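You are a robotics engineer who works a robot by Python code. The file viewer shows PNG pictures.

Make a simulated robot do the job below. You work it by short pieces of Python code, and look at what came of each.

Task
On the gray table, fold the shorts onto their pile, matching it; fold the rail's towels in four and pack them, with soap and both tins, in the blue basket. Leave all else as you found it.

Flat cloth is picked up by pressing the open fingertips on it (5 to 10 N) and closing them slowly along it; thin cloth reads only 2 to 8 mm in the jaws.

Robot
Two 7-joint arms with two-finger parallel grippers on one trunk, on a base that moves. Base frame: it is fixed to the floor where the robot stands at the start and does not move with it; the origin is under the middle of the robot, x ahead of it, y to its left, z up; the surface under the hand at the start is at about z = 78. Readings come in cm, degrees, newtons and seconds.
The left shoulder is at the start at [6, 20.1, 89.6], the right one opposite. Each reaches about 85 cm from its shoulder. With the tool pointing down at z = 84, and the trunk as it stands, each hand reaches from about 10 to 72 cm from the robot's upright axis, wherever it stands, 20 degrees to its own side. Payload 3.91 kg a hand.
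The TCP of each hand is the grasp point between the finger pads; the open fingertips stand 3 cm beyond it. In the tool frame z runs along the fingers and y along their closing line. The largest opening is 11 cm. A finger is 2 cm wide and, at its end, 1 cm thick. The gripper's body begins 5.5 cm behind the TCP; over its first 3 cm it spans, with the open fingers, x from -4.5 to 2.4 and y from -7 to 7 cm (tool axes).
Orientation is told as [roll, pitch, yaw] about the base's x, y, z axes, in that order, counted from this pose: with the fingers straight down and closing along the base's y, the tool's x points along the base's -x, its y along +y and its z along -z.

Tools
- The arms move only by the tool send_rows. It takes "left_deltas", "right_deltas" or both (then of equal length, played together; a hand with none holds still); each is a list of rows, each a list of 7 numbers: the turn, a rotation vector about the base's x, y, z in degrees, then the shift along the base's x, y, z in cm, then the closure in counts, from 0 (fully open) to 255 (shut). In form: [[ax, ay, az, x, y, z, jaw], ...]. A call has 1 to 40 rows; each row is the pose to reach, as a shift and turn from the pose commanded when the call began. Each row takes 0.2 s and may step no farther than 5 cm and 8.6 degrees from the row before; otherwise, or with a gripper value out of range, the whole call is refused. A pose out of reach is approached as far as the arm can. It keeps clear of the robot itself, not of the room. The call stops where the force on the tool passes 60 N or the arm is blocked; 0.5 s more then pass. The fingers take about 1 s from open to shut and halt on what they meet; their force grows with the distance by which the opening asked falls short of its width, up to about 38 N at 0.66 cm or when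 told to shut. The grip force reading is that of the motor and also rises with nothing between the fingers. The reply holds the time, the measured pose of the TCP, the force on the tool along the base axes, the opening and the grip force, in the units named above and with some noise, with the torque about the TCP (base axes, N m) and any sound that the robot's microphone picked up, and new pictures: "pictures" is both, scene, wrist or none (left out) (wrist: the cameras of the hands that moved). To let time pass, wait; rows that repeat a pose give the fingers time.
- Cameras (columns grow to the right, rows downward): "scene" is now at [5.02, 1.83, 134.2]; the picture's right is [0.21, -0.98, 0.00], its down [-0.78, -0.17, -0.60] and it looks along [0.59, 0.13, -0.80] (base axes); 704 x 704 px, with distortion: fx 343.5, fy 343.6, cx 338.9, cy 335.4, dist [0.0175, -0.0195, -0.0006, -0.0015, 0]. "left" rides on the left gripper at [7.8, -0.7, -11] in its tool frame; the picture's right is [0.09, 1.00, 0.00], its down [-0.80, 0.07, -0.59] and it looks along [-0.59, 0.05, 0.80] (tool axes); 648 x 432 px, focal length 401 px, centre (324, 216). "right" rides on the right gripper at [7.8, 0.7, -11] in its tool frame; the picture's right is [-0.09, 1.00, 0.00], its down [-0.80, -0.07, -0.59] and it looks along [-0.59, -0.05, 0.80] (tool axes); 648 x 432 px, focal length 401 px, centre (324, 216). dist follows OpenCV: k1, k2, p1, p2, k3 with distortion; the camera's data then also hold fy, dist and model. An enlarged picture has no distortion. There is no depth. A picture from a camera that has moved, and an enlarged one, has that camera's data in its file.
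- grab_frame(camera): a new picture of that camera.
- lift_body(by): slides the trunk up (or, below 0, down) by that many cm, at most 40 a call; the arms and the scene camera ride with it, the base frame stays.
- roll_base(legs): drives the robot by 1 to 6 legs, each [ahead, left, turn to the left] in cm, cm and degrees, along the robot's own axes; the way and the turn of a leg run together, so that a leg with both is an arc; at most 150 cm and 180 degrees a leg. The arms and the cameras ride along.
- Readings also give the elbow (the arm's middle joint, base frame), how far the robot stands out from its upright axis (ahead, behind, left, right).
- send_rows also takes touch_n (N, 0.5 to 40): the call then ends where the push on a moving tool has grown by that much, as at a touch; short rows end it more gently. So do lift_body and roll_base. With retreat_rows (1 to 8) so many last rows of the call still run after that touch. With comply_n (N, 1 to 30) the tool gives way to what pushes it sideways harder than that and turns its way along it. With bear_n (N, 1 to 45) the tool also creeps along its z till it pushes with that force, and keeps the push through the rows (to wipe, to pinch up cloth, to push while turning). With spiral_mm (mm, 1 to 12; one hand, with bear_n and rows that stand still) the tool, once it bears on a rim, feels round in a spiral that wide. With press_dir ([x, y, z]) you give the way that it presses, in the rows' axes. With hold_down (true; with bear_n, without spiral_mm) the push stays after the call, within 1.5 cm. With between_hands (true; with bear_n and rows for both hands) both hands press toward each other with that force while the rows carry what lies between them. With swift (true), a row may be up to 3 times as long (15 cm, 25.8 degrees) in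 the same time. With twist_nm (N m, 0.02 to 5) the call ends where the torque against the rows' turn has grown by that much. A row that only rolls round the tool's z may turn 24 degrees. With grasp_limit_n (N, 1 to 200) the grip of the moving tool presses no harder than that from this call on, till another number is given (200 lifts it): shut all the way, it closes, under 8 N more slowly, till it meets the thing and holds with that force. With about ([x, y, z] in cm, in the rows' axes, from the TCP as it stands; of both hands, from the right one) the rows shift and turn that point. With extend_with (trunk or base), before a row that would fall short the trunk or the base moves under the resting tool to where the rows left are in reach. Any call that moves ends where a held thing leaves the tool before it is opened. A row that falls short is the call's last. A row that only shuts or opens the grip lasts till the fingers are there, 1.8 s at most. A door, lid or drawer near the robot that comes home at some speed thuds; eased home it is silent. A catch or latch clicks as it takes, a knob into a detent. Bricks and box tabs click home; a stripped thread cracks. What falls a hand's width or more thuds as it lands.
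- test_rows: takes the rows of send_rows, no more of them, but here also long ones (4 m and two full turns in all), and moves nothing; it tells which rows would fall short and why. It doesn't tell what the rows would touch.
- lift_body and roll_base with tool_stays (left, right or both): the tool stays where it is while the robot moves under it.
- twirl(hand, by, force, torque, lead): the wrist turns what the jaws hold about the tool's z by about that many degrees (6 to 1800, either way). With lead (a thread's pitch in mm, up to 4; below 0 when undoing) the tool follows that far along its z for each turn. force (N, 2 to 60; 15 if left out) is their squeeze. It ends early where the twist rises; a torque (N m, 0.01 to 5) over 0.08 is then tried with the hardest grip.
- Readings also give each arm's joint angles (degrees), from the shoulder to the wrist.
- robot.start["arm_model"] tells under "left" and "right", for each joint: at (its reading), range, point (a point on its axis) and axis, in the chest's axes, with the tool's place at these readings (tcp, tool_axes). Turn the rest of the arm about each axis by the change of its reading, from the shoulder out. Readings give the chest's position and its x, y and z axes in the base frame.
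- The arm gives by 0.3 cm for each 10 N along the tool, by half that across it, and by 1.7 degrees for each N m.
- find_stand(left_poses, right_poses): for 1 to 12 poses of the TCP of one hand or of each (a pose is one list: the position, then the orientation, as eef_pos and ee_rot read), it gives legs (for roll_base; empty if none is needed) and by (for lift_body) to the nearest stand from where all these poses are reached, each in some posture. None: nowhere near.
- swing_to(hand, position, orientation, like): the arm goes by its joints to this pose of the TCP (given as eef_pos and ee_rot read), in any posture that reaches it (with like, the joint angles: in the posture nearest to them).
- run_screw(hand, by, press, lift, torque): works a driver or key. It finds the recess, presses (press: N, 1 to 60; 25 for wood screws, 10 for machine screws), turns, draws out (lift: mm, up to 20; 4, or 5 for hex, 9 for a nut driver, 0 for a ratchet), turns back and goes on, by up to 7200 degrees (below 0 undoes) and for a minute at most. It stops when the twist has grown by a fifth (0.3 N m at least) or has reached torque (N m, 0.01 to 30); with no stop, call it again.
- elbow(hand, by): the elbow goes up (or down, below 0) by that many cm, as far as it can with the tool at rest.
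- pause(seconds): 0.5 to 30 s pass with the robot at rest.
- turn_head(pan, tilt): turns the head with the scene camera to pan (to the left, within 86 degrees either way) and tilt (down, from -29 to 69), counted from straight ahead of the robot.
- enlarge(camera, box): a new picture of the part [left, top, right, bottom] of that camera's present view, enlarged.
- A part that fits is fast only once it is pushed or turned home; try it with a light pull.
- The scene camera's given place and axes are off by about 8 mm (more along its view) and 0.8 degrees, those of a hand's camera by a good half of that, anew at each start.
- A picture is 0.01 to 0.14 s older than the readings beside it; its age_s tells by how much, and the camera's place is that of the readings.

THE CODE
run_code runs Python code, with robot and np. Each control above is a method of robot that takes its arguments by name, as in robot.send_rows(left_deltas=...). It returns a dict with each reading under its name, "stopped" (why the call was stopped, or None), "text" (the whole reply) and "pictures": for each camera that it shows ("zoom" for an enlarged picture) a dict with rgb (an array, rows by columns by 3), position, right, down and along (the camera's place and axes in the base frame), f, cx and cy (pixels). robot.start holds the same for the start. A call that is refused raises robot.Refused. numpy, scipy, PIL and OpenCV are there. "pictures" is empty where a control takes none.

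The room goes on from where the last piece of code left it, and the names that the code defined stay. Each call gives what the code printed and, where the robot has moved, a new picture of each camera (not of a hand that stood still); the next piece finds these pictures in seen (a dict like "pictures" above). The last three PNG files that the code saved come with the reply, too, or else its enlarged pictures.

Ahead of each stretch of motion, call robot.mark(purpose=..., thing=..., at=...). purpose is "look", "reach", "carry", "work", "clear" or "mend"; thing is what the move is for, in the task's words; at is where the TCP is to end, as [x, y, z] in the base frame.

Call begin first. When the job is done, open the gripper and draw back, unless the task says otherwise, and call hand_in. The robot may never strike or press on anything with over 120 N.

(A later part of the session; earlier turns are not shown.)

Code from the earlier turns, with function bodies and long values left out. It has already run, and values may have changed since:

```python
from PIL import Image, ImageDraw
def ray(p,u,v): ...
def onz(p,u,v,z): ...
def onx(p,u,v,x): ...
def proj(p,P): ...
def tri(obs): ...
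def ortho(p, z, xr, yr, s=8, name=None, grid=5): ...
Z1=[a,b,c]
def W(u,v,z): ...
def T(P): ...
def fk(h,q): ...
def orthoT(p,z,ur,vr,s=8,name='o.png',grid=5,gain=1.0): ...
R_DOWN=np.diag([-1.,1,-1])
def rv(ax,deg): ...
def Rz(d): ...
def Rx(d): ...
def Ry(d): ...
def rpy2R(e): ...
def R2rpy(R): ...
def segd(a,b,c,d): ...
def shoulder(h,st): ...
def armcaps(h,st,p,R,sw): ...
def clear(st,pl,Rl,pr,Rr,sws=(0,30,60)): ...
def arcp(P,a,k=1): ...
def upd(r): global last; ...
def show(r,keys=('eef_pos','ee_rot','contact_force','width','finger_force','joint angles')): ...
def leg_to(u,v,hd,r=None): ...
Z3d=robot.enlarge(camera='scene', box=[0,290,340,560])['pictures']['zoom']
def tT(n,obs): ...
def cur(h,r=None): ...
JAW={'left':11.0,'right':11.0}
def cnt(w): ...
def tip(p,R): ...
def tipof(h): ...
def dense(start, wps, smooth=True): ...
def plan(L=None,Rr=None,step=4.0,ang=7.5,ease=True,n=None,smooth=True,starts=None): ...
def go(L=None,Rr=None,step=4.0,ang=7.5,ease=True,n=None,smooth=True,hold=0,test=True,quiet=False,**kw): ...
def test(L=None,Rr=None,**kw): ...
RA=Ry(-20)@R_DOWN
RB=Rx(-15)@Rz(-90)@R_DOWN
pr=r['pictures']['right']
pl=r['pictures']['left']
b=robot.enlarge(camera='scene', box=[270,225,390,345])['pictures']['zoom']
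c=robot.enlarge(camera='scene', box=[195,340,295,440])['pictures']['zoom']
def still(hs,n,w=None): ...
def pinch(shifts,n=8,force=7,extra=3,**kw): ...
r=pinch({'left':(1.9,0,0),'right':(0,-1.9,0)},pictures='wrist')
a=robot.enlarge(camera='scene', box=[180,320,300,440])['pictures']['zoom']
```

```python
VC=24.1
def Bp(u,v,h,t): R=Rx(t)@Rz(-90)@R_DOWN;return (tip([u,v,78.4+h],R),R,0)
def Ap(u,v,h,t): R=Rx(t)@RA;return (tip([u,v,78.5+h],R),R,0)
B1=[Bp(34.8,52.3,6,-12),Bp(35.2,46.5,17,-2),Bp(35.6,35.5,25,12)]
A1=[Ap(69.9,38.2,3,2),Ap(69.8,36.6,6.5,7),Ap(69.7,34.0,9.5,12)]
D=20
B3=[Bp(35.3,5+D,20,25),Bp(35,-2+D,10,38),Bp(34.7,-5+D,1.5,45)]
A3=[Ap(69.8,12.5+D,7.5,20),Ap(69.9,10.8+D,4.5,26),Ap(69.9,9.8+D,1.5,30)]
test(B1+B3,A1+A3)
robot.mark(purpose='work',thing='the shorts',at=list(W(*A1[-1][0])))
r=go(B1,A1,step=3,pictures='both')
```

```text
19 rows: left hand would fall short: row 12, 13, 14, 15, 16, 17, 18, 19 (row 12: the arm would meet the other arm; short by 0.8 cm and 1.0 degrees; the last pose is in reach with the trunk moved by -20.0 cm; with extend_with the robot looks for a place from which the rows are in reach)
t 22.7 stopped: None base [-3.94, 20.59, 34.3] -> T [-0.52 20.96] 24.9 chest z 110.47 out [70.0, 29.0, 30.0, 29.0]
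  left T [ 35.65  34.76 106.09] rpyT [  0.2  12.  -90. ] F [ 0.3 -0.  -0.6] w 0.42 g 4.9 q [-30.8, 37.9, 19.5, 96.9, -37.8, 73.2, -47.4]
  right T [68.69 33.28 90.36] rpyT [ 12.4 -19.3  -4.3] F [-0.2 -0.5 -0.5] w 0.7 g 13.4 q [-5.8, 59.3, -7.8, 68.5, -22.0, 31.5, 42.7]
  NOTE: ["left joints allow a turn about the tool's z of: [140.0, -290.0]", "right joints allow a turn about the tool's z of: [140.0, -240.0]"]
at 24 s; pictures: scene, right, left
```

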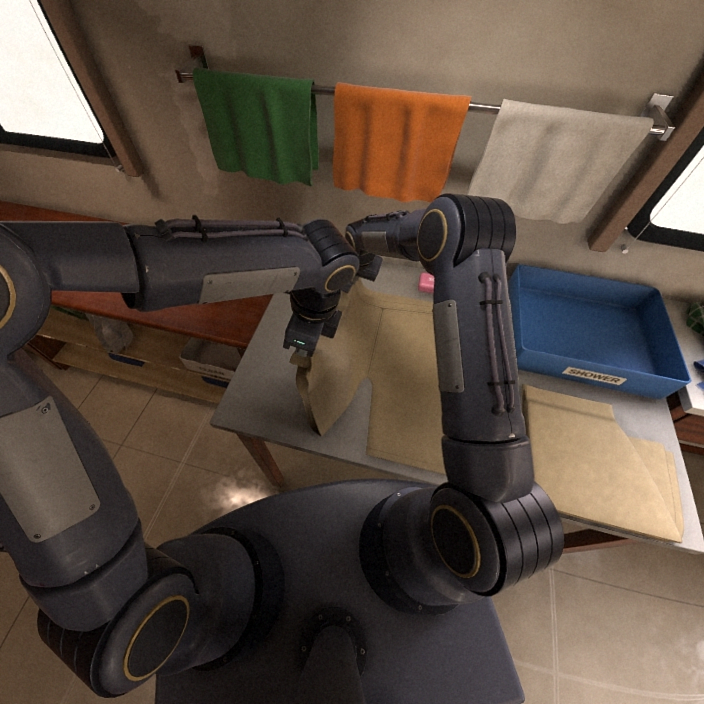

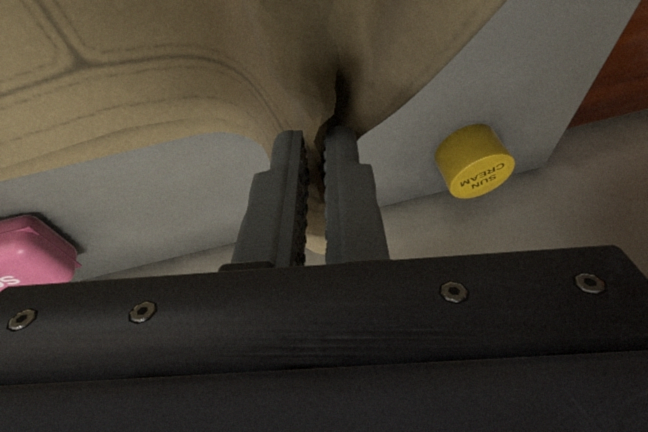

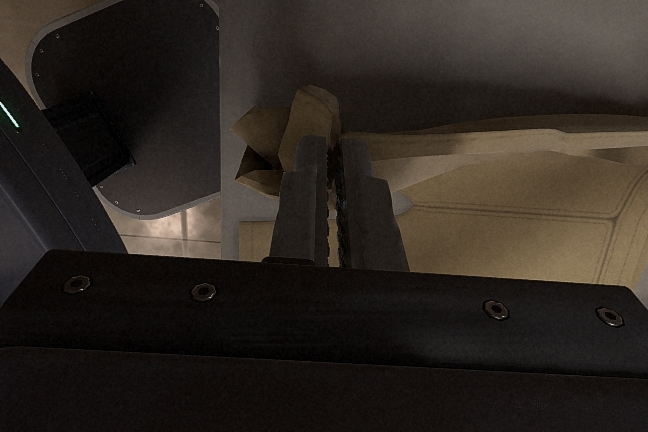

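```python
a=robot.enlarge(camera='scene', box=[270,260,460,470])['pictures']['zoom']
pl=r['pictures']['left']
for z in (20,30): print(z,[T(onz(pl,*uv,z))[:2] for uv in [(28,60),(75,5),(150,218),(218,185),(100,200)]])
for D in (20,26,32):
  for t in (10,30,45):
    B3=[Bp(35.3,5+D,20,12+(t-12)*.3),Bp(35,-2+D,10,12+(t-12)*.7),Bp(34.7,-5+D,1.5,t)]
    A3=[Ap(69.8,12.5+D,7.5,20),Ap(69.9,10.8+D,4.5,26),Ap(69.9,9.8+D,1.5,30)]
    print(D,t,end=' ');test(B3,A3)
```

```text
20 [array([-29.34,  29.13]), array([-17.02,  41.28]), array([-5.71, -8.54]), array([12.58,  2.31]), array([-18.17,  -4.29])]
30 [array([-22.82,  30.25]), array([-11.75,  41.16]), array([-1.59, -3.6 ]), array([14.84,  6.15]), array([-12.79,   0.22])]
20 10 10 rows: every row is in reach
20 30 10 rows: left hand would fall short: row 5, 6, 7, 8, 9, 10 (row 5: the arm would meet the other arm; short by 3.8 cm and 2.0 degrees; another posture of the arm reaches the last pose; with extend_with the robot looks for a place from which the rows are in reach)
20 45 11 rows: left hand would fall short: row 4, 5, 6, 7, 8, 9, 10, 11 (row 4: the arm would meet the other arm; short by 0.9 cm and 1.0 degrees; no clear posture reaches the last pose from here; it does with the base -7.1 cm ahead and -7.1 to the left; it does with the tool turned by [-15.0, -2.0, 0.0] degrees about the base axes; with extend_with the robot looks for a place from which the rows are in reach)
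26 10 9 rows: every row is in reach
26 30 9 rows: every row is in reach
26 45 9 rows: left hand would fall short: row 4, 5, 6 (row 4: the arm would meet the other arm; short by 3.6 cm and 4.0 degrees; another posture of the arm reaches the last pose; with extend_with the robot looks for a place from which the rows are in reach)
32 10 10 rows: every row is in reach
32 30 10 rows: every row is in reach
32 45 10 rows: every row is in reach
at 24 s; pictures: scene, 051_zoom.png
```

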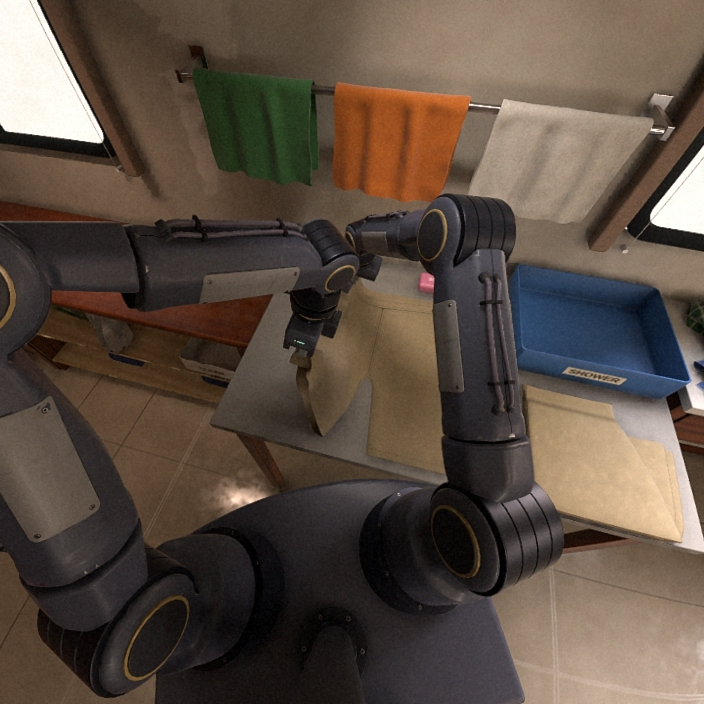

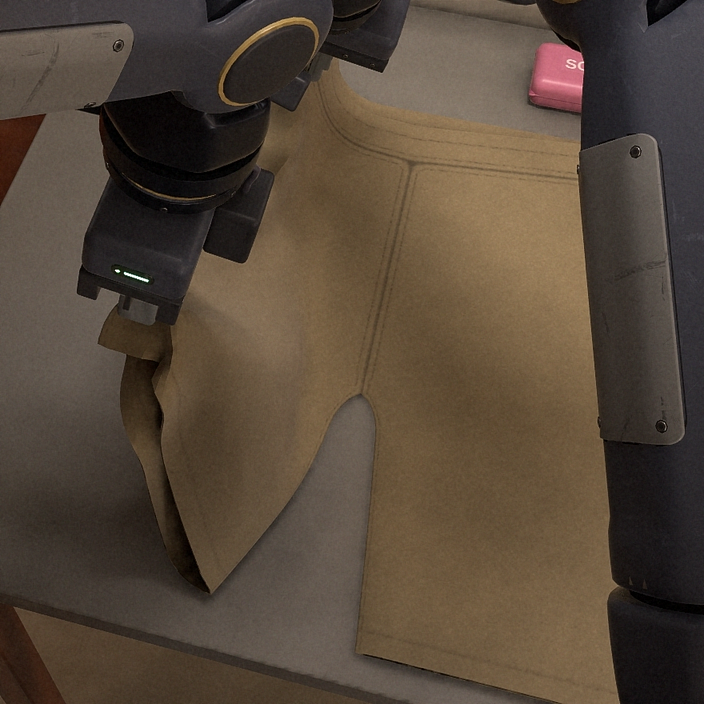

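```python
D=21
for t in (25,35,45):
    B3=[Bp(35.3,10.5+D,18.5,12),Bp(35,3+D,10.5,12+(t-12)*.4),Bp(34.7,-5+D,1.5,t)]
    A3=[Ap(69.8,12.3+D,7.0,20),Ap(69.9,10.8+D,4.2,26),Ap(69.9,9.8+D,1.5,30)]
    print(D,t,end=' ');test(B3,A3)
robot.mark(purpose='work',thing='the shorts',at=list(W(68.7,12.3,90.4)))
r=upd(robot.roll_base(legs=[leg_to(-0.5,0.0,24.9)]));show(r)
a=robot.enlarge(camera='scene', box=[200,220,440,470])['pictures']['zoom']
```

```text
21 25 10 rows: every row is in reach
21 35 10 rows: every row is in reach
21 45 10 rows: every row is in reach
t 26.0 stopped: None base [-0.15, -0.27, 34.4] -> T [-0.19 -0.24] 25.0 chest z 110.47 out [70.0, 29.0, 30.0, 29.0]
  left T [ 35.59  13.89 106.07] rpyT [  0.2  12.  -90. ] F [ 0.7 -0.4 -0.2] w 0.42 g 4.5 q [-30.8, 37.9, 19.5, 97.0, -37.7, 73.1, -47.4]
  right T [68.69 12.39 90.35] rpyT [ 12.4 -19.3  -4.3] F [-0.4 -0.3 -0.4] w 0.7 g 13.2 q [-5.8, 59.3, -7.8, 68.5, -22.0, 31.5, 42.7]
at 27 s; pictures: scene, right, left, 066_zoom.png
```

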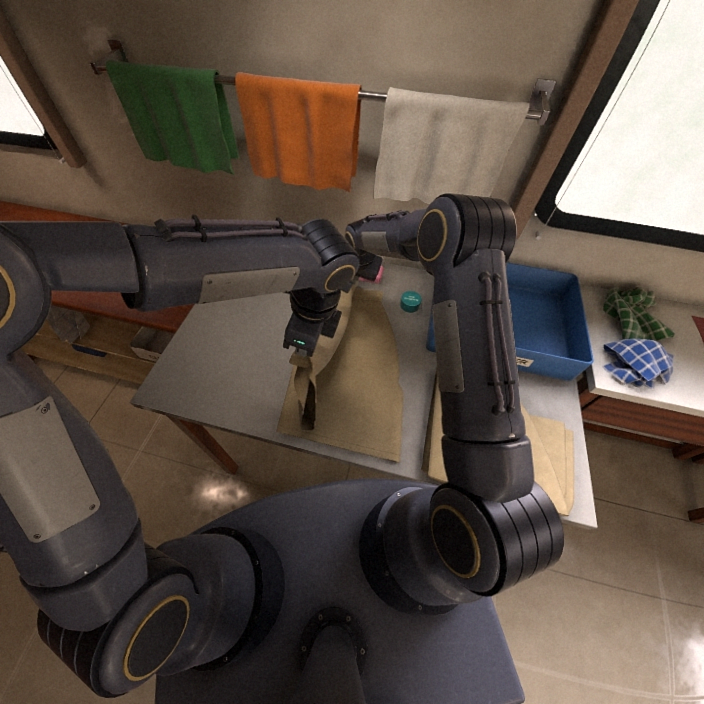

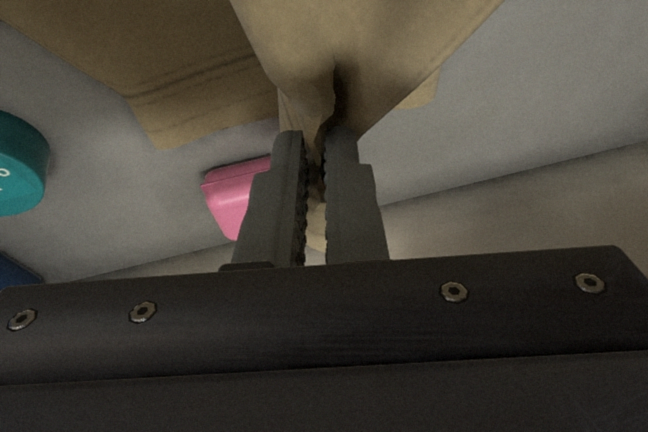

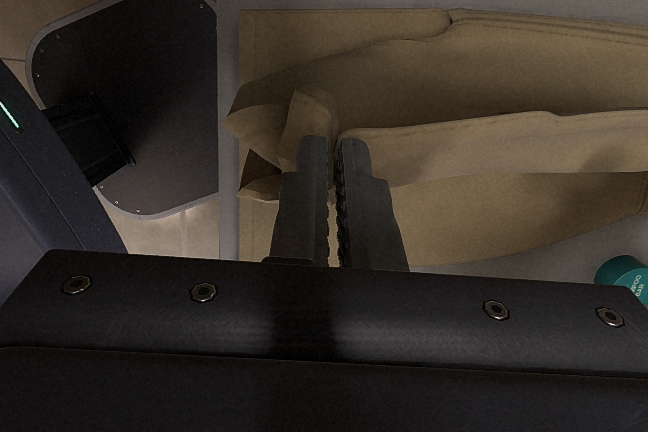

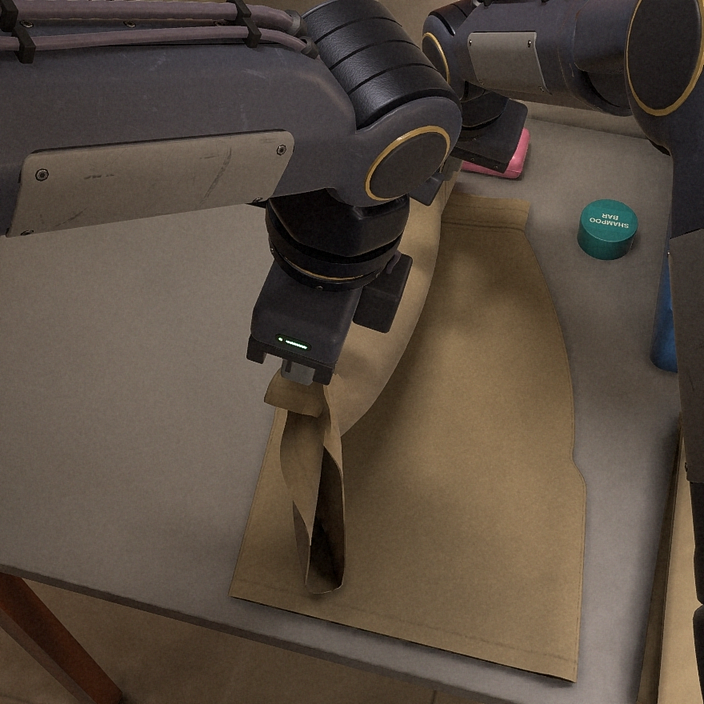

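```python
pl=r['pictures']['left'];pr=r['pictures']['right']
for uv in [(228,120),(240,192),(238,90),(270,165)]:
    tT(str(uv),[(a,325,592),(pl,*uv)])
for z in (78.5,80,82): print(z,T(onz(a,310,592,z)),T(onz(a,343,586,z)))
print('lower inner corner',T(onz(a,230,596,78.3)),T(onz(pl,240,10,78.3)),'outer',T(onz(a,575,682,78.3)),'crotch',T(onz(pl,450,20,78.5)))
print('waist R',T(onz(pr,155,148,78.6)),T(onz(a,529,200,78.6)),'fold at waist',T(onz(pr,435,100,78.6)))
b=robot.enlarge(camera='left', box=[180,0,480,220])['pictures']['zoom']
```

```text
Traceback (most recent call last):
  File "code22", line 1, in <module>
    pl=r['pictures']['left'];pr=r['pictures']['right']
       ~~~~~~~~~~~~~^^^^^^^^
KeyError: 'left'
at 27 s; pictures: none, as the robot has not moved
```

```python
def grab(c): return robot.grab_frame(camera=c)['pictures'][c]
def zoom(c,box): return robot.enlarge(camera=c,box=[int(x) for x in box])['pictures']['zoom']
pl=grab('left');pr=grab('right')
for uv in [(228,120),(240,192),(238,90),(270,165)]:
    tT(str(uv),[(a,325,592),(pl,*uv)])
for z in (78.5,80,82): print(z,T(onz(a,310,592,z)),T(onz(a,343,586,z)))
print('lower inner corner',T(onz(a,230,596,78.3)),T(onz(pl,240,10,78.3)),'outer',T(onz(a,575,682,78.3)),'crotch',T(onz(pl,450,20,78.5)))
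print('waist R',T(onz(pr,155,148,78.6)),T(onz(a,529,200,78.6)),'fold at waist',T(onz(pr,435,100,78.6)))
b=robot.enlarge(camera='left', box=[180,0,480,220])['pictures']['zoom']
```

```text
(228, 120) [27.78 12.47 84.43] [0.5 0.5]
(240, 192) [27.92 10.04 90.28] [2.92 2.92]
(238, 90) [28.46 13.78 80.81] [0.34 0.34]
(270, 165) [29.54 10.83 85.53] [3.01 3.01]
78.5 [29.07 15.06 78.5 ] [30.23 12.63 78.5 ]
80 [28.6  14.78 80.  ] [29.73 12.4  80.  ]
82 [27.96 14.4  82.  ] [29.07 12.09 82.  ]
lower inner corner [27.16 21.22 78.3 ] [28.04 20.6  78.3 ] outer [27.64 -6.71 78.3 ] crotch [46.88 21.43 78.5 ]
waist R [74.95  3.92 78.6 ] [75.22  5.88 78.6 ] fold at waist [76.34 22.25 78.6 ]
at 27 s; pictures: 070_zoom.png
```

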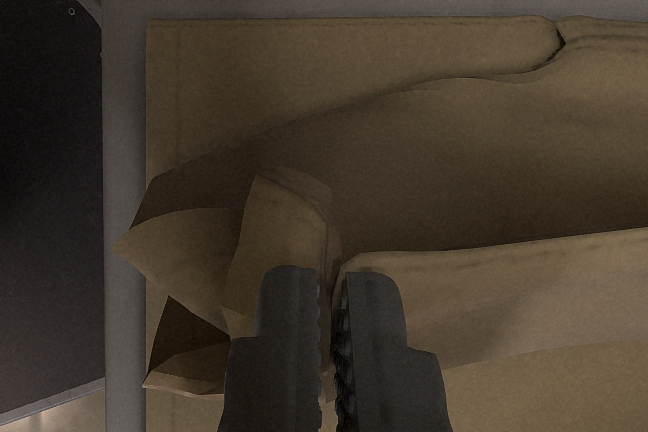

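```python
B3=[Bp(35.4,22.3,25,10),Bp(35.3,21,22.3,10),Bp(35.2,16.5,19,11),Bp(35,7,12.5,18),Bp(34.8,-0.5,6.5,32),Bp(34.7,-4.8,1.8,45)]
A3=[Ap(69.7,14.5,9.3,12),Ap(69.7,14.4,8.3,13),Ap(69.7,13.6,7.2,16),Ap(69.8,12,5.2,21),Ap(69.9,10.8,3.2,26),Ap(69.9,10.0,1.6,30)]
test(B3,A3,step=2.5)
robot.mark(purpose='work',thing='the shorts',at=list(W(*B3[-1][0])))
r=go(B3,A3,step=2.5,ang=6,pictures='both')
a=zoom('scene',[240,240,480,480])
```

```text
20 rows: every row is in reach
t 31.6 stopped: None base [-0.16, -0.26, 34.4] -> T [-0.2  -0.23] 25.0 chest z 110.48 out [69.0, 29.0, 29.0, 42.0]
  left T [34.68 -6.93 82.37] rpyT [  0.5  45.  -89.8] F [0.3 0.6 3.3] w 0.42 g 4.8 q [-65.9, 97.3, 8.6, 53.5, -43.8, 90.3, -23.4]
  right T [68.86  8.58 82.57] rpyT [ 31.5 -17.1 -10.4] F [-0.9 -1.3 -0.1] w 0.7 g 13.5 q [18.8, 63.9, 12.6, 75.3, -19.1, 12.1, 26.3]
  NOTE: ["left joints allow a turn about the tool's z of: [150.0, 0.0]", "right joints allow a turn about the tool's z of: [30.0, -230.0]"]
at 32 s; pictures: scene, right, left, 074_zoom.png
```

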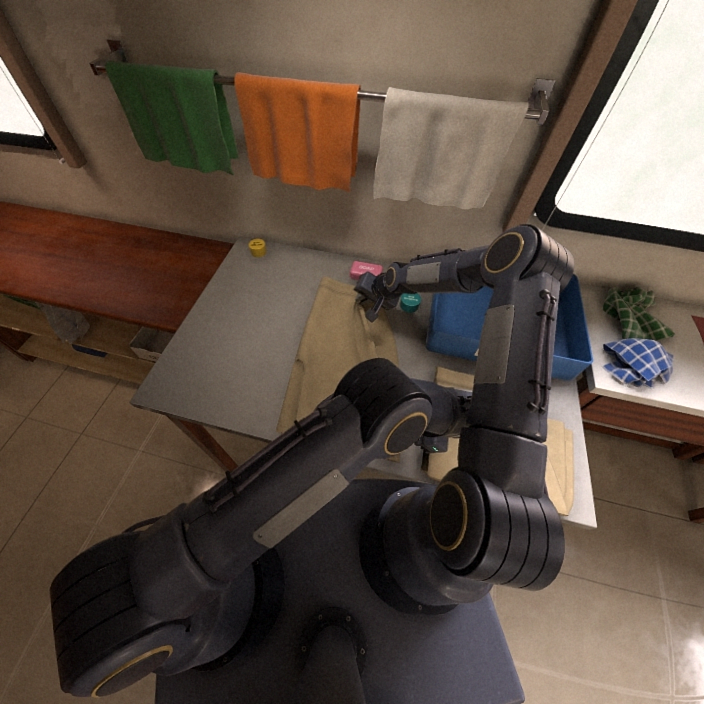

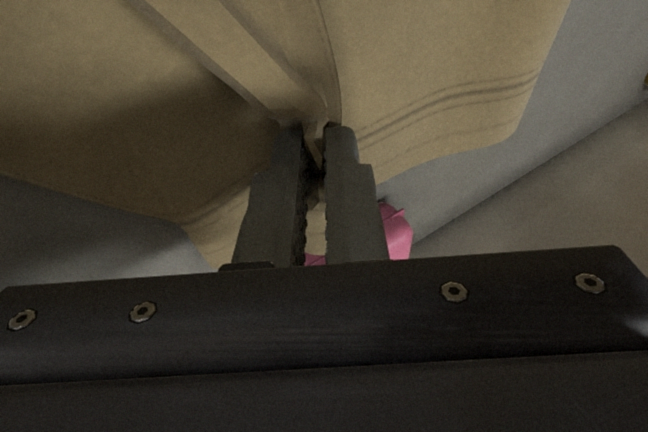

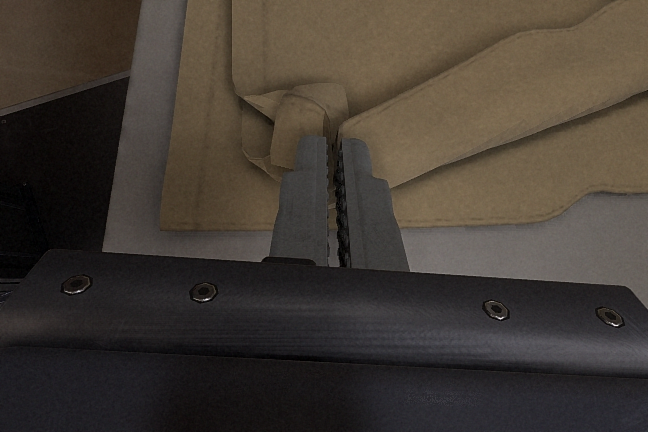

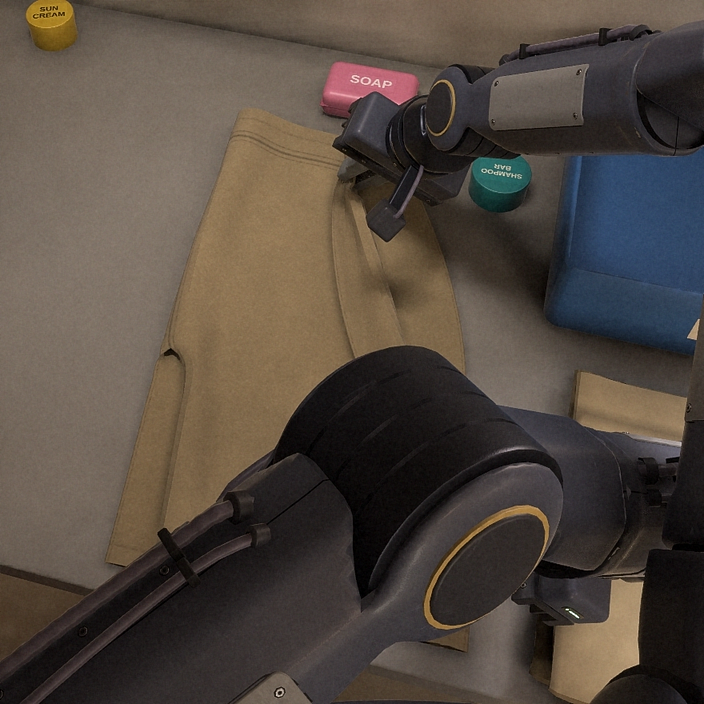

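```python
pl=r['pictures']['left'];pr=r['pictures']['right']
_=orthoT(a,78.7,(22,82),(-16,30),s=13,name='a.png',gain=1.4)
_=orthoT(pl,78.8,(22,62),(-16,20),s=16,name='b.png',gain=1.6)
_=orthoT(pr,78.8,(52,82),(-8,30),s=16,name='c.png',gain=1.4)
```

```text
at 32 s; pictures: a.png, b.png, c.png
```

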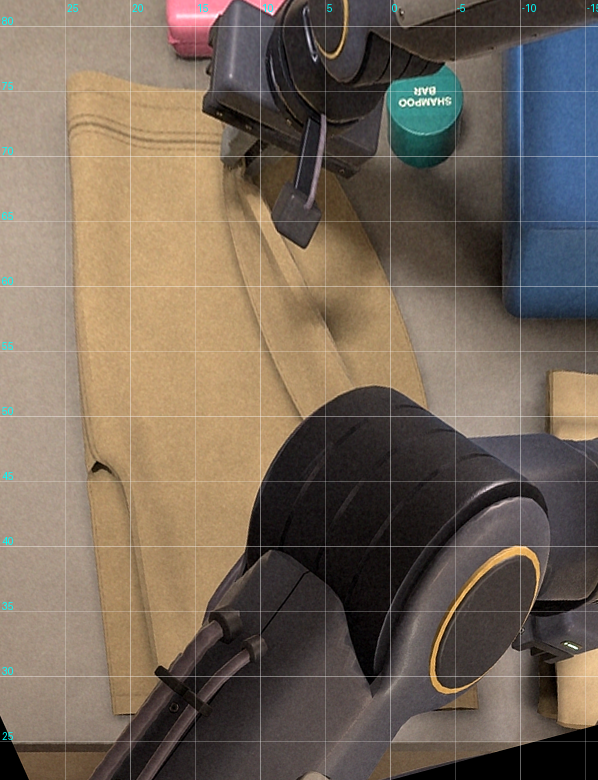

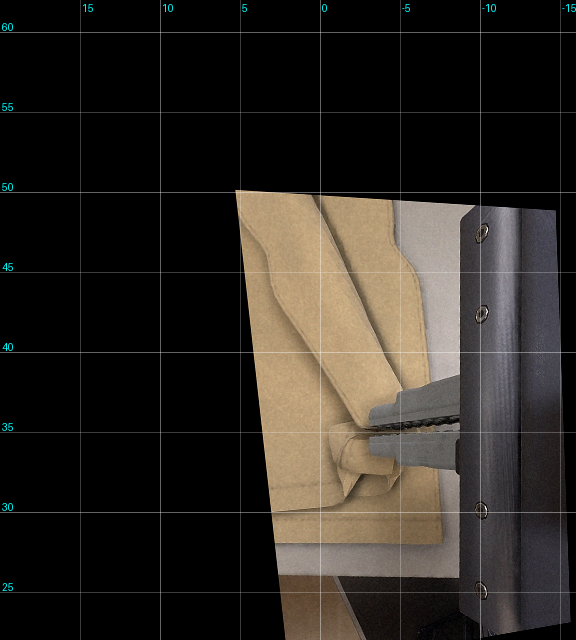

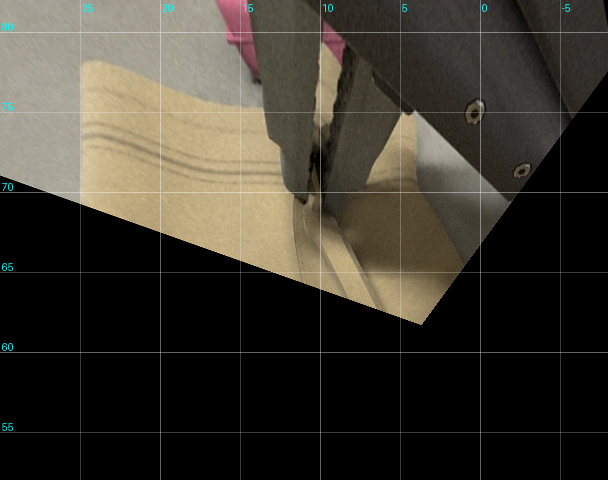

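```python
def P_(pose,w): return (pose[0],pose[1],w)
robot.mark(purpose='clear',thing='the shorts',at=list(W(50,20,95)))
RL2=Rz(-90)@R_DOWN
Bo=[P_(Bp(33.8,-5.2,1.5,45),2.5),P_(Bp(33.0,-7,3,45),4.5),P_(Bp(33,-7,8,35),4.5),P_(Bp(37,8,14,10),4.5),(tip([44,27,92],RL2),RL2,4.5)]
Ao=[P_(Ap(69.9,9.5,1.8,28),2.2),P_(Ap(69.9,8,3.2,26),3.5),P_(Ap(69,6,7,22),3.5),P_(Ap(64,2,10,12),3),P_(Ap(58,-1,12,0),3)]
test(Bo,Ao,step=3.5)
r=go(Bo[:2],Ao[:2],n=5,ease=False,quiet=True)
r=go(Bo[2:],Ao[2:],pictures='both')
a=zoom('scene',[250,250,480,480])
_=orthoT(a,78.7,(22,82),(-16,30),s=13,name='a.png',gain=1.4)
```

```text
16 rows: every row is in reach
t 37.6 stopped: None base [-0.16, -0.26, 34.4] -> T [-0.2  -0.23] 25.0 chest z 110.55 out [58.0, 29.0, 37.0, 30.0]
  left T [44.01 26.96 95.02] rpyT [  0.1  -0.1 -90. ] F [0.3 0.  0.1] w 4.52 g 0.0 q [4.6, 55.6, 36.8, 85.5, -54.2, 67.0, -62.4]
  right T [57.04 -1.06 93.35] rpyT [  0.3 -20.3  -0.1] F [ 0.1 -0.2  0.4] w 2.91 g 0.0 q [-18.9, 39.0, -27.1, 106.3, -31.3, 20.4, 49.6]
  NOTE: ["left joints allow a turn about the tool's z of: [120.0, -310.0]", "right joints allow a turn about the tool's z of: [200.0, -250.0]"]
at 38 s; pictures: scene, right, left, a.png
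```

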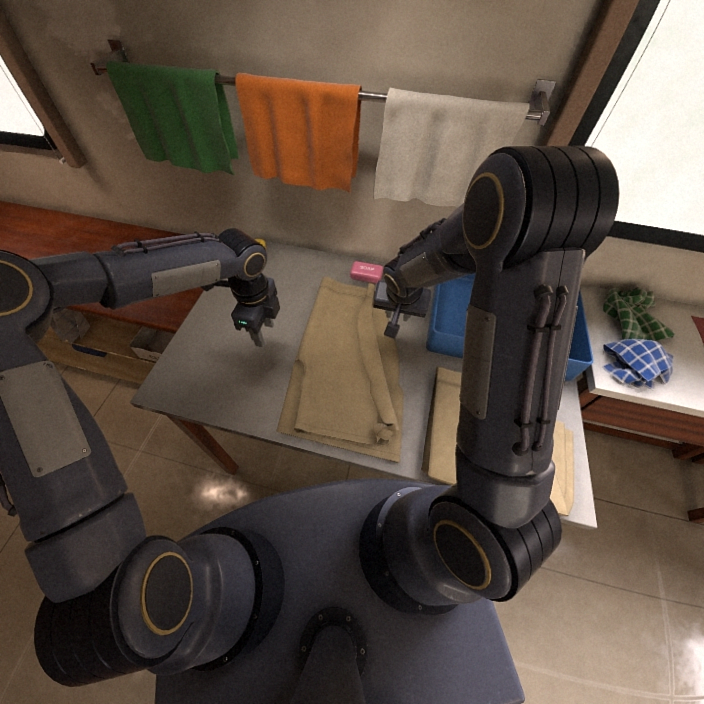

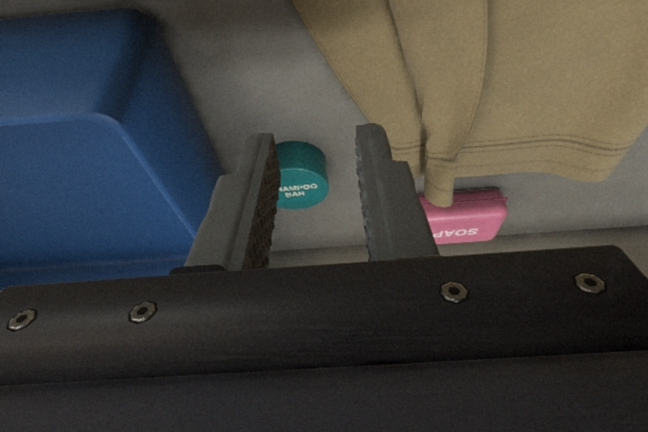

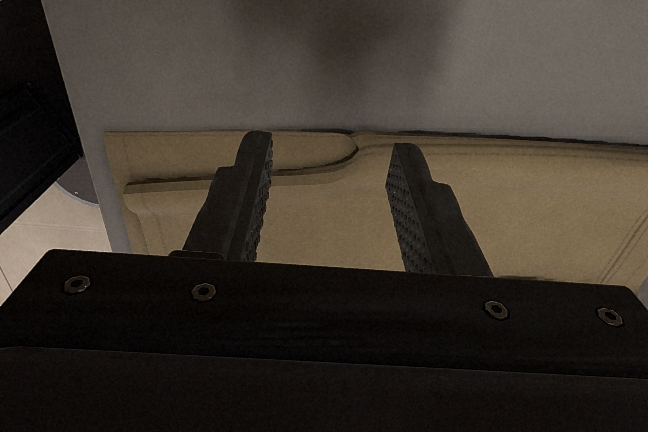

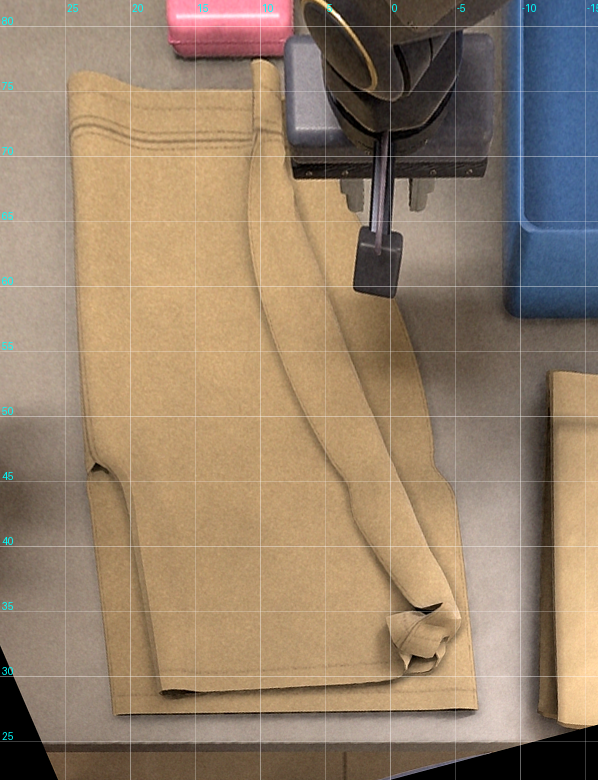

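```python
RL=Rx(-20)@Rz(-90)@R_DOWN
RS=Rz(111)@R_DOWN
robot.mark(purpose='mend',thing='the shorts',at=list(W(49.3,8.2,81.8)))
Lw=[(tip([47,23,86],RL),RL,6.5),(tip([48.7,19.3,80.4],RL),RL,6.5)]
Rw=[(np.array([52,5,90.]),Rz(75)@R_DOWN,7),(tip([49.2,8.2,80.2],RS),RS,8)]
r=go(Lw,Rw,quiet=True)
r=upd(robot.send_rows(**still(('left',),7),bear_n=6,press_dir=[0,0,-1],hold_down=True,pictures='both'));show(r)
print(tipof('left'),tipof('right'))
pr=grab('right');Image.fromarray(pr['rgb']).save('a.png')
```

```text
t 43.2 stopped: None base [-0.16, -0.26, 34.4] -> T [-0.2  -0.23] 25.0 chest z 110.47 out [62.0, 29.0, 34.0, 34.0]
  left T [48.76 20.24 81.62] rpyT [ -0.1 -19.9 -89.8] F [-0.3  0.5  3.8] w 6.42 g 0.0 q [7.3, 78.9, 37.7, 70.5, -48.6, 55.4, -72.9]
  right T [49.17  8.16 83.23] rpyT [  0.1   0.2 111.4] F [-0.1 -0.1  0.3] w 7.81 g 0.1 q [1.8, 56.2, 10.3, 96.7, -48.6, 39.9, -41.1]
  NOTE: ["left joints allow a turn about the tool's z of: [100.0, -300.0]"]
[48.76 19.22 78.8 ] [49.17  8.15 80.23]
at 43 s; pictures: scene, right, left, a.png
```

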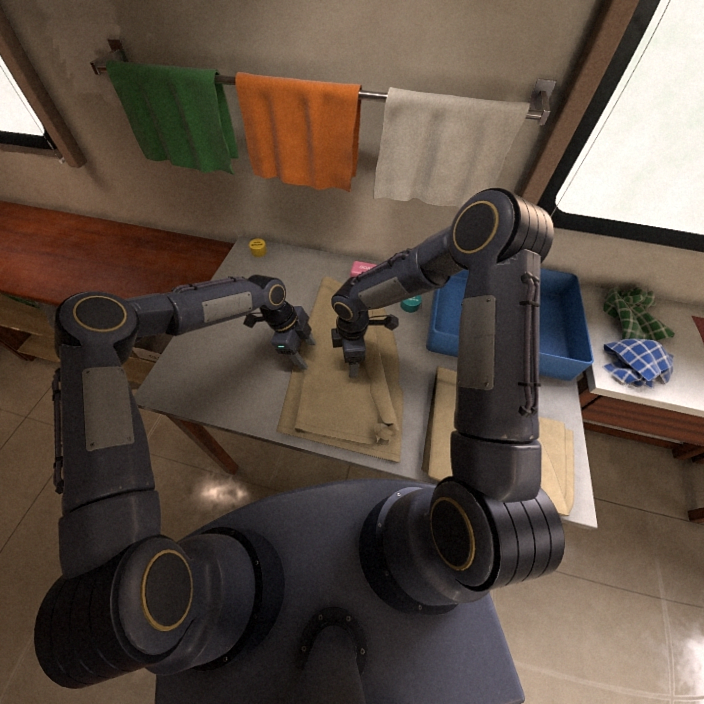

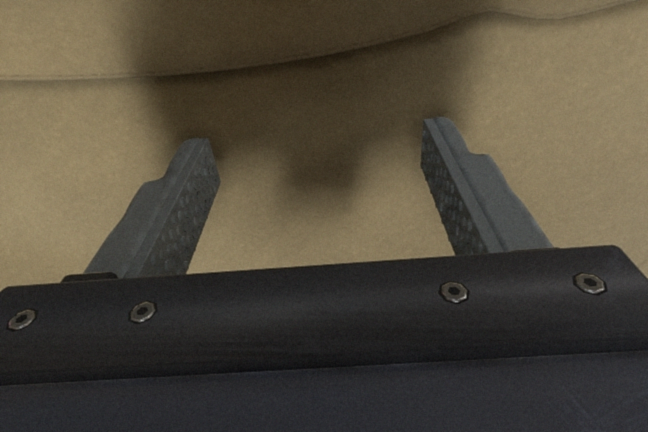

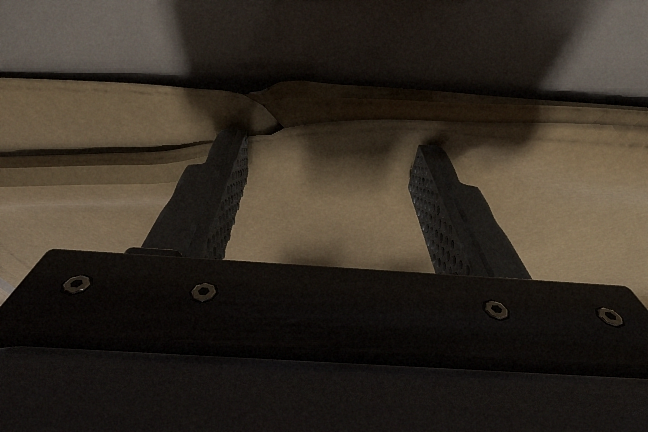

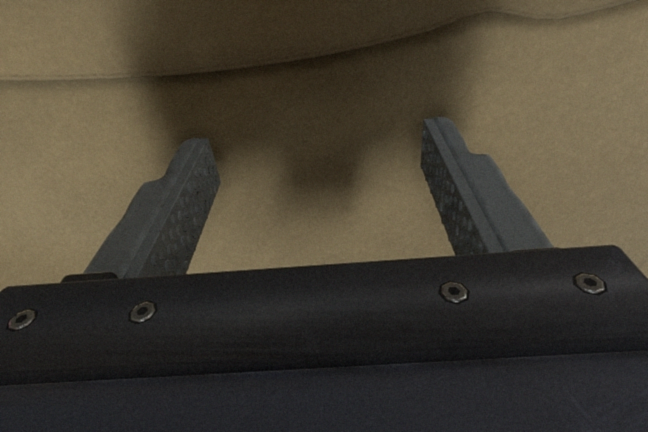

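```python
dS=np.array([np.sin(np.radians(20)),-np.cos(np.radians(20)),0])
p0=np.array([49.2,8.2,78.85])
robot.mark(purpose='mend',thing='the shorts',at=list(W(*tip(p0+dS*14,RS))))
r=go(None,[(tip(p0+dS*0.5,RS),RS,8),(tip(p0+dS*7,RS),RS,8)],step=1.5,pictures='both')
a=zoom('scene',[270,270,470,470])
```

```text
t 45.1 stopped: None base [-0.16, -0.26, 34.4] -> T [-0.2  -0.23] 25.0 chest z 110.46 out [62.0, 29.0, 34.0, 39.0]
  left T [48.71 20.27 81.58] rpyT [  0.2 -19.9 -89.9] F [ 0.6 -0.4  5.3] w 6.42 g 0.4 q [7.5, 78.8, 37.7, 70.8, -48.7, 55.0, -73.0]
  right T [51.58  1.68 81.81] rpyT [  0.1   0.1 110.9] F [0.2 0.4 0.6] w 7.81 g 0.1 q [10.2, 54.0, 8.8, 98.6, -49.8, 36.7, -48.2]
  NOTE: ["right joints allow a turn about the tool's z of: [310.0, -130.0]"]
at 46 s; pictures: scene, right, 090_zoom.png
```

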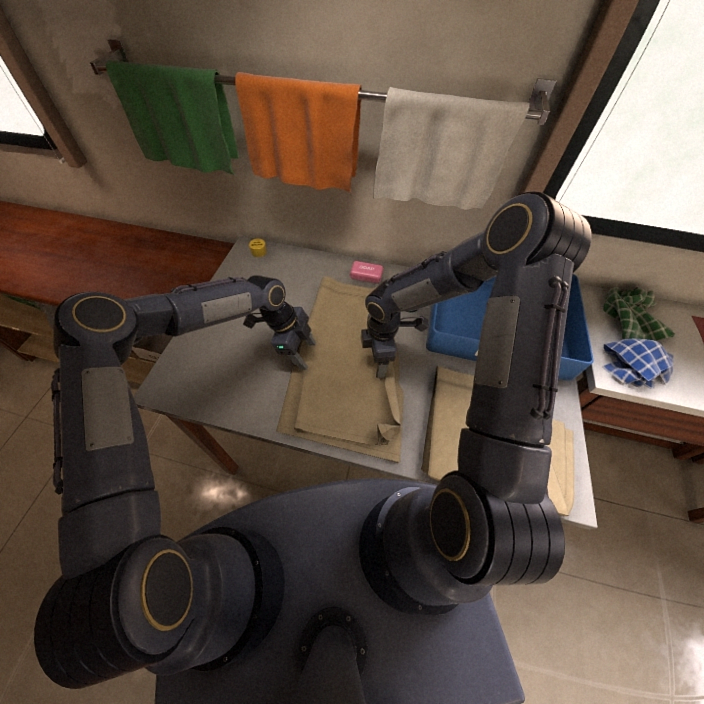

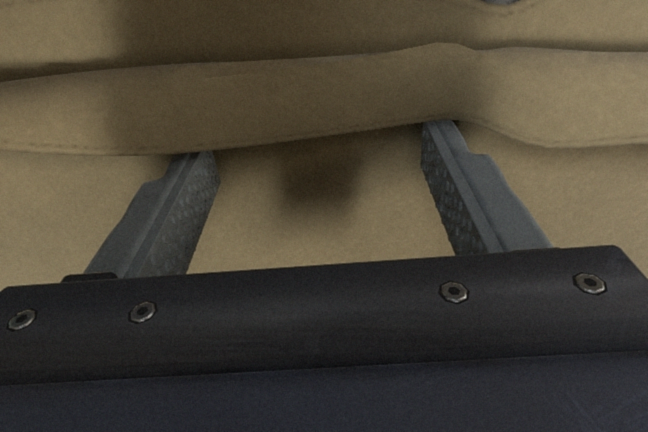

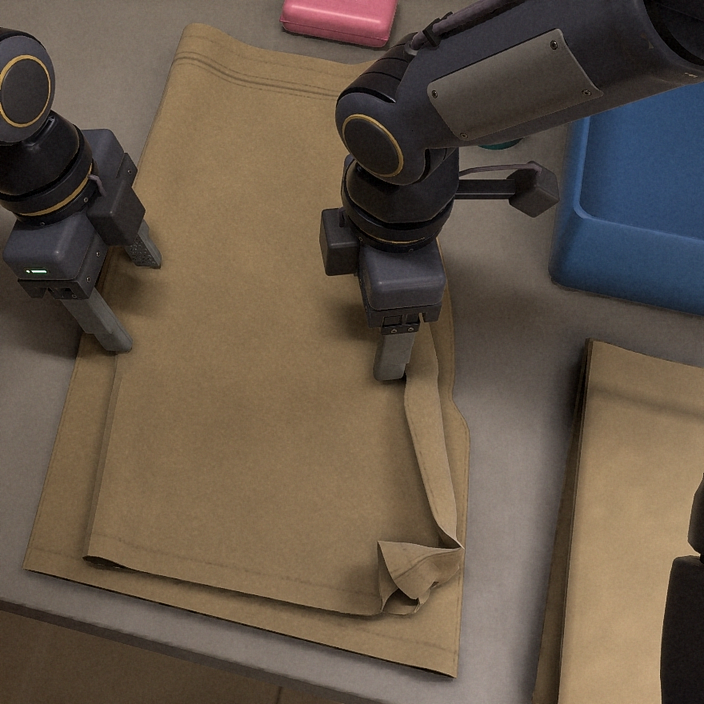

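```python
r=go(None,[(tip(p0+dS*13.5,RS),RS,8),(tip(p0+dS*14+[0,0,2.5],RS),RS,8)],step=1.8,pictures='both')
a=zoom('scene',[270,250,490,470])
_=orthoT(a,78.7,(22,82),(-16,30),s=13,name='a.png',gain=1.4)
```

```text
t 47.4 stopped: None base [-0.16, -0.26, 34.4] -> T [-0.2  -0.23] 25.0 chest z 110.46 out [62.0, 29.0, 34.0, 43.0]
  left T [48.72 20.26 81.58] rpyT [  0.2 -19.9 -89.9] F [0.3 0.  5.5] w 6.42 g 0.0 q [7.5, 78.8, 37.7, 70.8, -48.7, 55.0, -73.0]
  right T [53.98 -5.   84.34] rpyT [ -0.2  -0.1 110.9] F [ 0.  -0.4  0.5] w 7.81 g 0.2 q [19.7, 47.1, 10.9, 99.8, -47.4, 38.8, -59.7]
  NOTE: ["right joints allow a turn about the tool's z of: [320.0, -120.0]"]
at 47 s; pictures: scene, right, a.png
```

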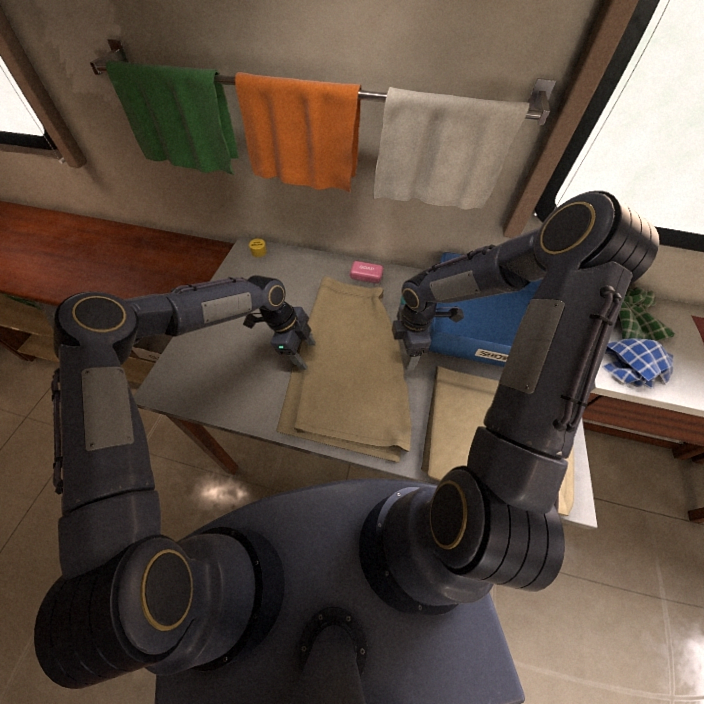

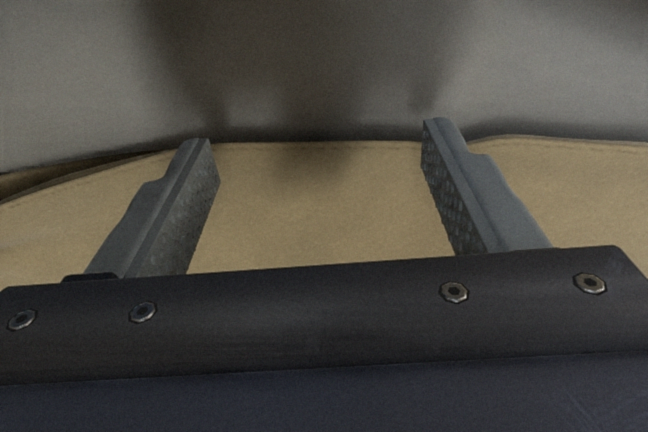

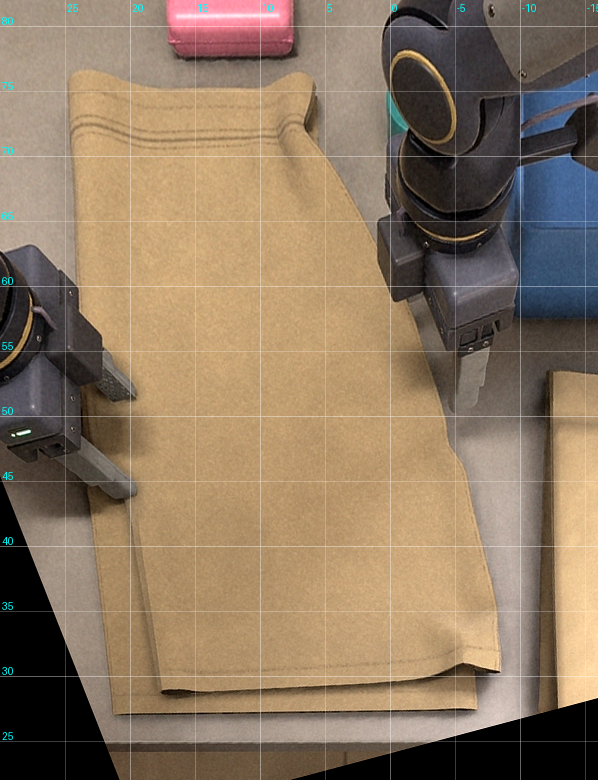

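```python
RR=Rx(8)@Rz(90)@R_DOWN
robot.mark(purpose='reach',thing='the shorts',at=list(W(*tip([48.7,-1.5,78.5],RR))))
r=go(None,[(tip([50.5,-3,81.6],Rx(4)@Rz(98)@R_DOWN),Rx(4)@Rz(98)@R_DOWN,7),(tip([48.7,-1.5,79.6],RR),RR,6.5)],step=2.5,quiet=True)
r=upd(robot.send_rows(**still(('left','right'),5),bear_n=8,press_dir=[0,0,-1]));show(r)
robot.mark(purpose='work',thing='the shorts',at=list(W(*tip([48.7,-1.5,78.5],RR))))
r=pinch({'left':(0,0,0),'right':(0,0,0)},n=10,force=8,pictures='wrist')
print(tipof('left'),tipof('right'))
a=zoom('scene',[270,250,490,470])
```

```text
t 50.3 stopped: None base [-0.16, -0.26, 34.4] -> T [-0.2  -0.23] 25.0 chest z 110.47 out [62.0, 29.0, 34.0, 41.0]
  left T [48.72 20.26 81.55] rpyT [  0.4 -20.  -89.9] F [ 0.1 -0.2  7.8] w 6.42 g 0.1 q [7.5, 78.9, 37.6, 70.8, -48.7, 54.8, -73.1]
  right T [48.72 -1.94 81.57] rpyT [-0.2 -8.1 90.3] F [0.6 0.1 5.5] w 6.42 g 0.2 q [15.1, 48.4, 4.7, 109.5, -44.8, 21.7, -36.4]
  NOTE: ["left joints allow a turn about the tool's z of: [100.0, -300.0]", "right joints allow a turn about the tool's z of: [300.0, -150.0]"]
t 55.5 stopped: None base [-0.15, -0.26, 34.4] -> T [-0.19 -0.23] 25.0 chest z 110.46 out [62.0, 29.0, 34.0, 41.0]
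  left T [48.68 20.26 81.63] rpyT [ -0.2 -20.3 -89.9] F [-0.5 -1.1  6. ] w 0.72 g 25.7 q [7.5, 79.0, 37.8, 70.3, -48.2, 55.6, -73.6]
  right T [48.75 -1.77 81.67] rpyT [-0.3 -8.5 90.3] F [-0.3  3.1 10.3] w 0.82 g 22.1 q [15.2, 48.3, 4.9, 109.5, -44.7, 21.5, -36.6]
  NOTE: ["left joints allow a turn about the tool's z of: [100.0, -300.0]", "right joints allow a turn about the tool's z of: [300.0, -150.0]"]
[48.67 19.22 78.82] [48.76 -1.32 78.7 ]
at 55 s; pictures: scene, right, left, 100_zoom.png
```

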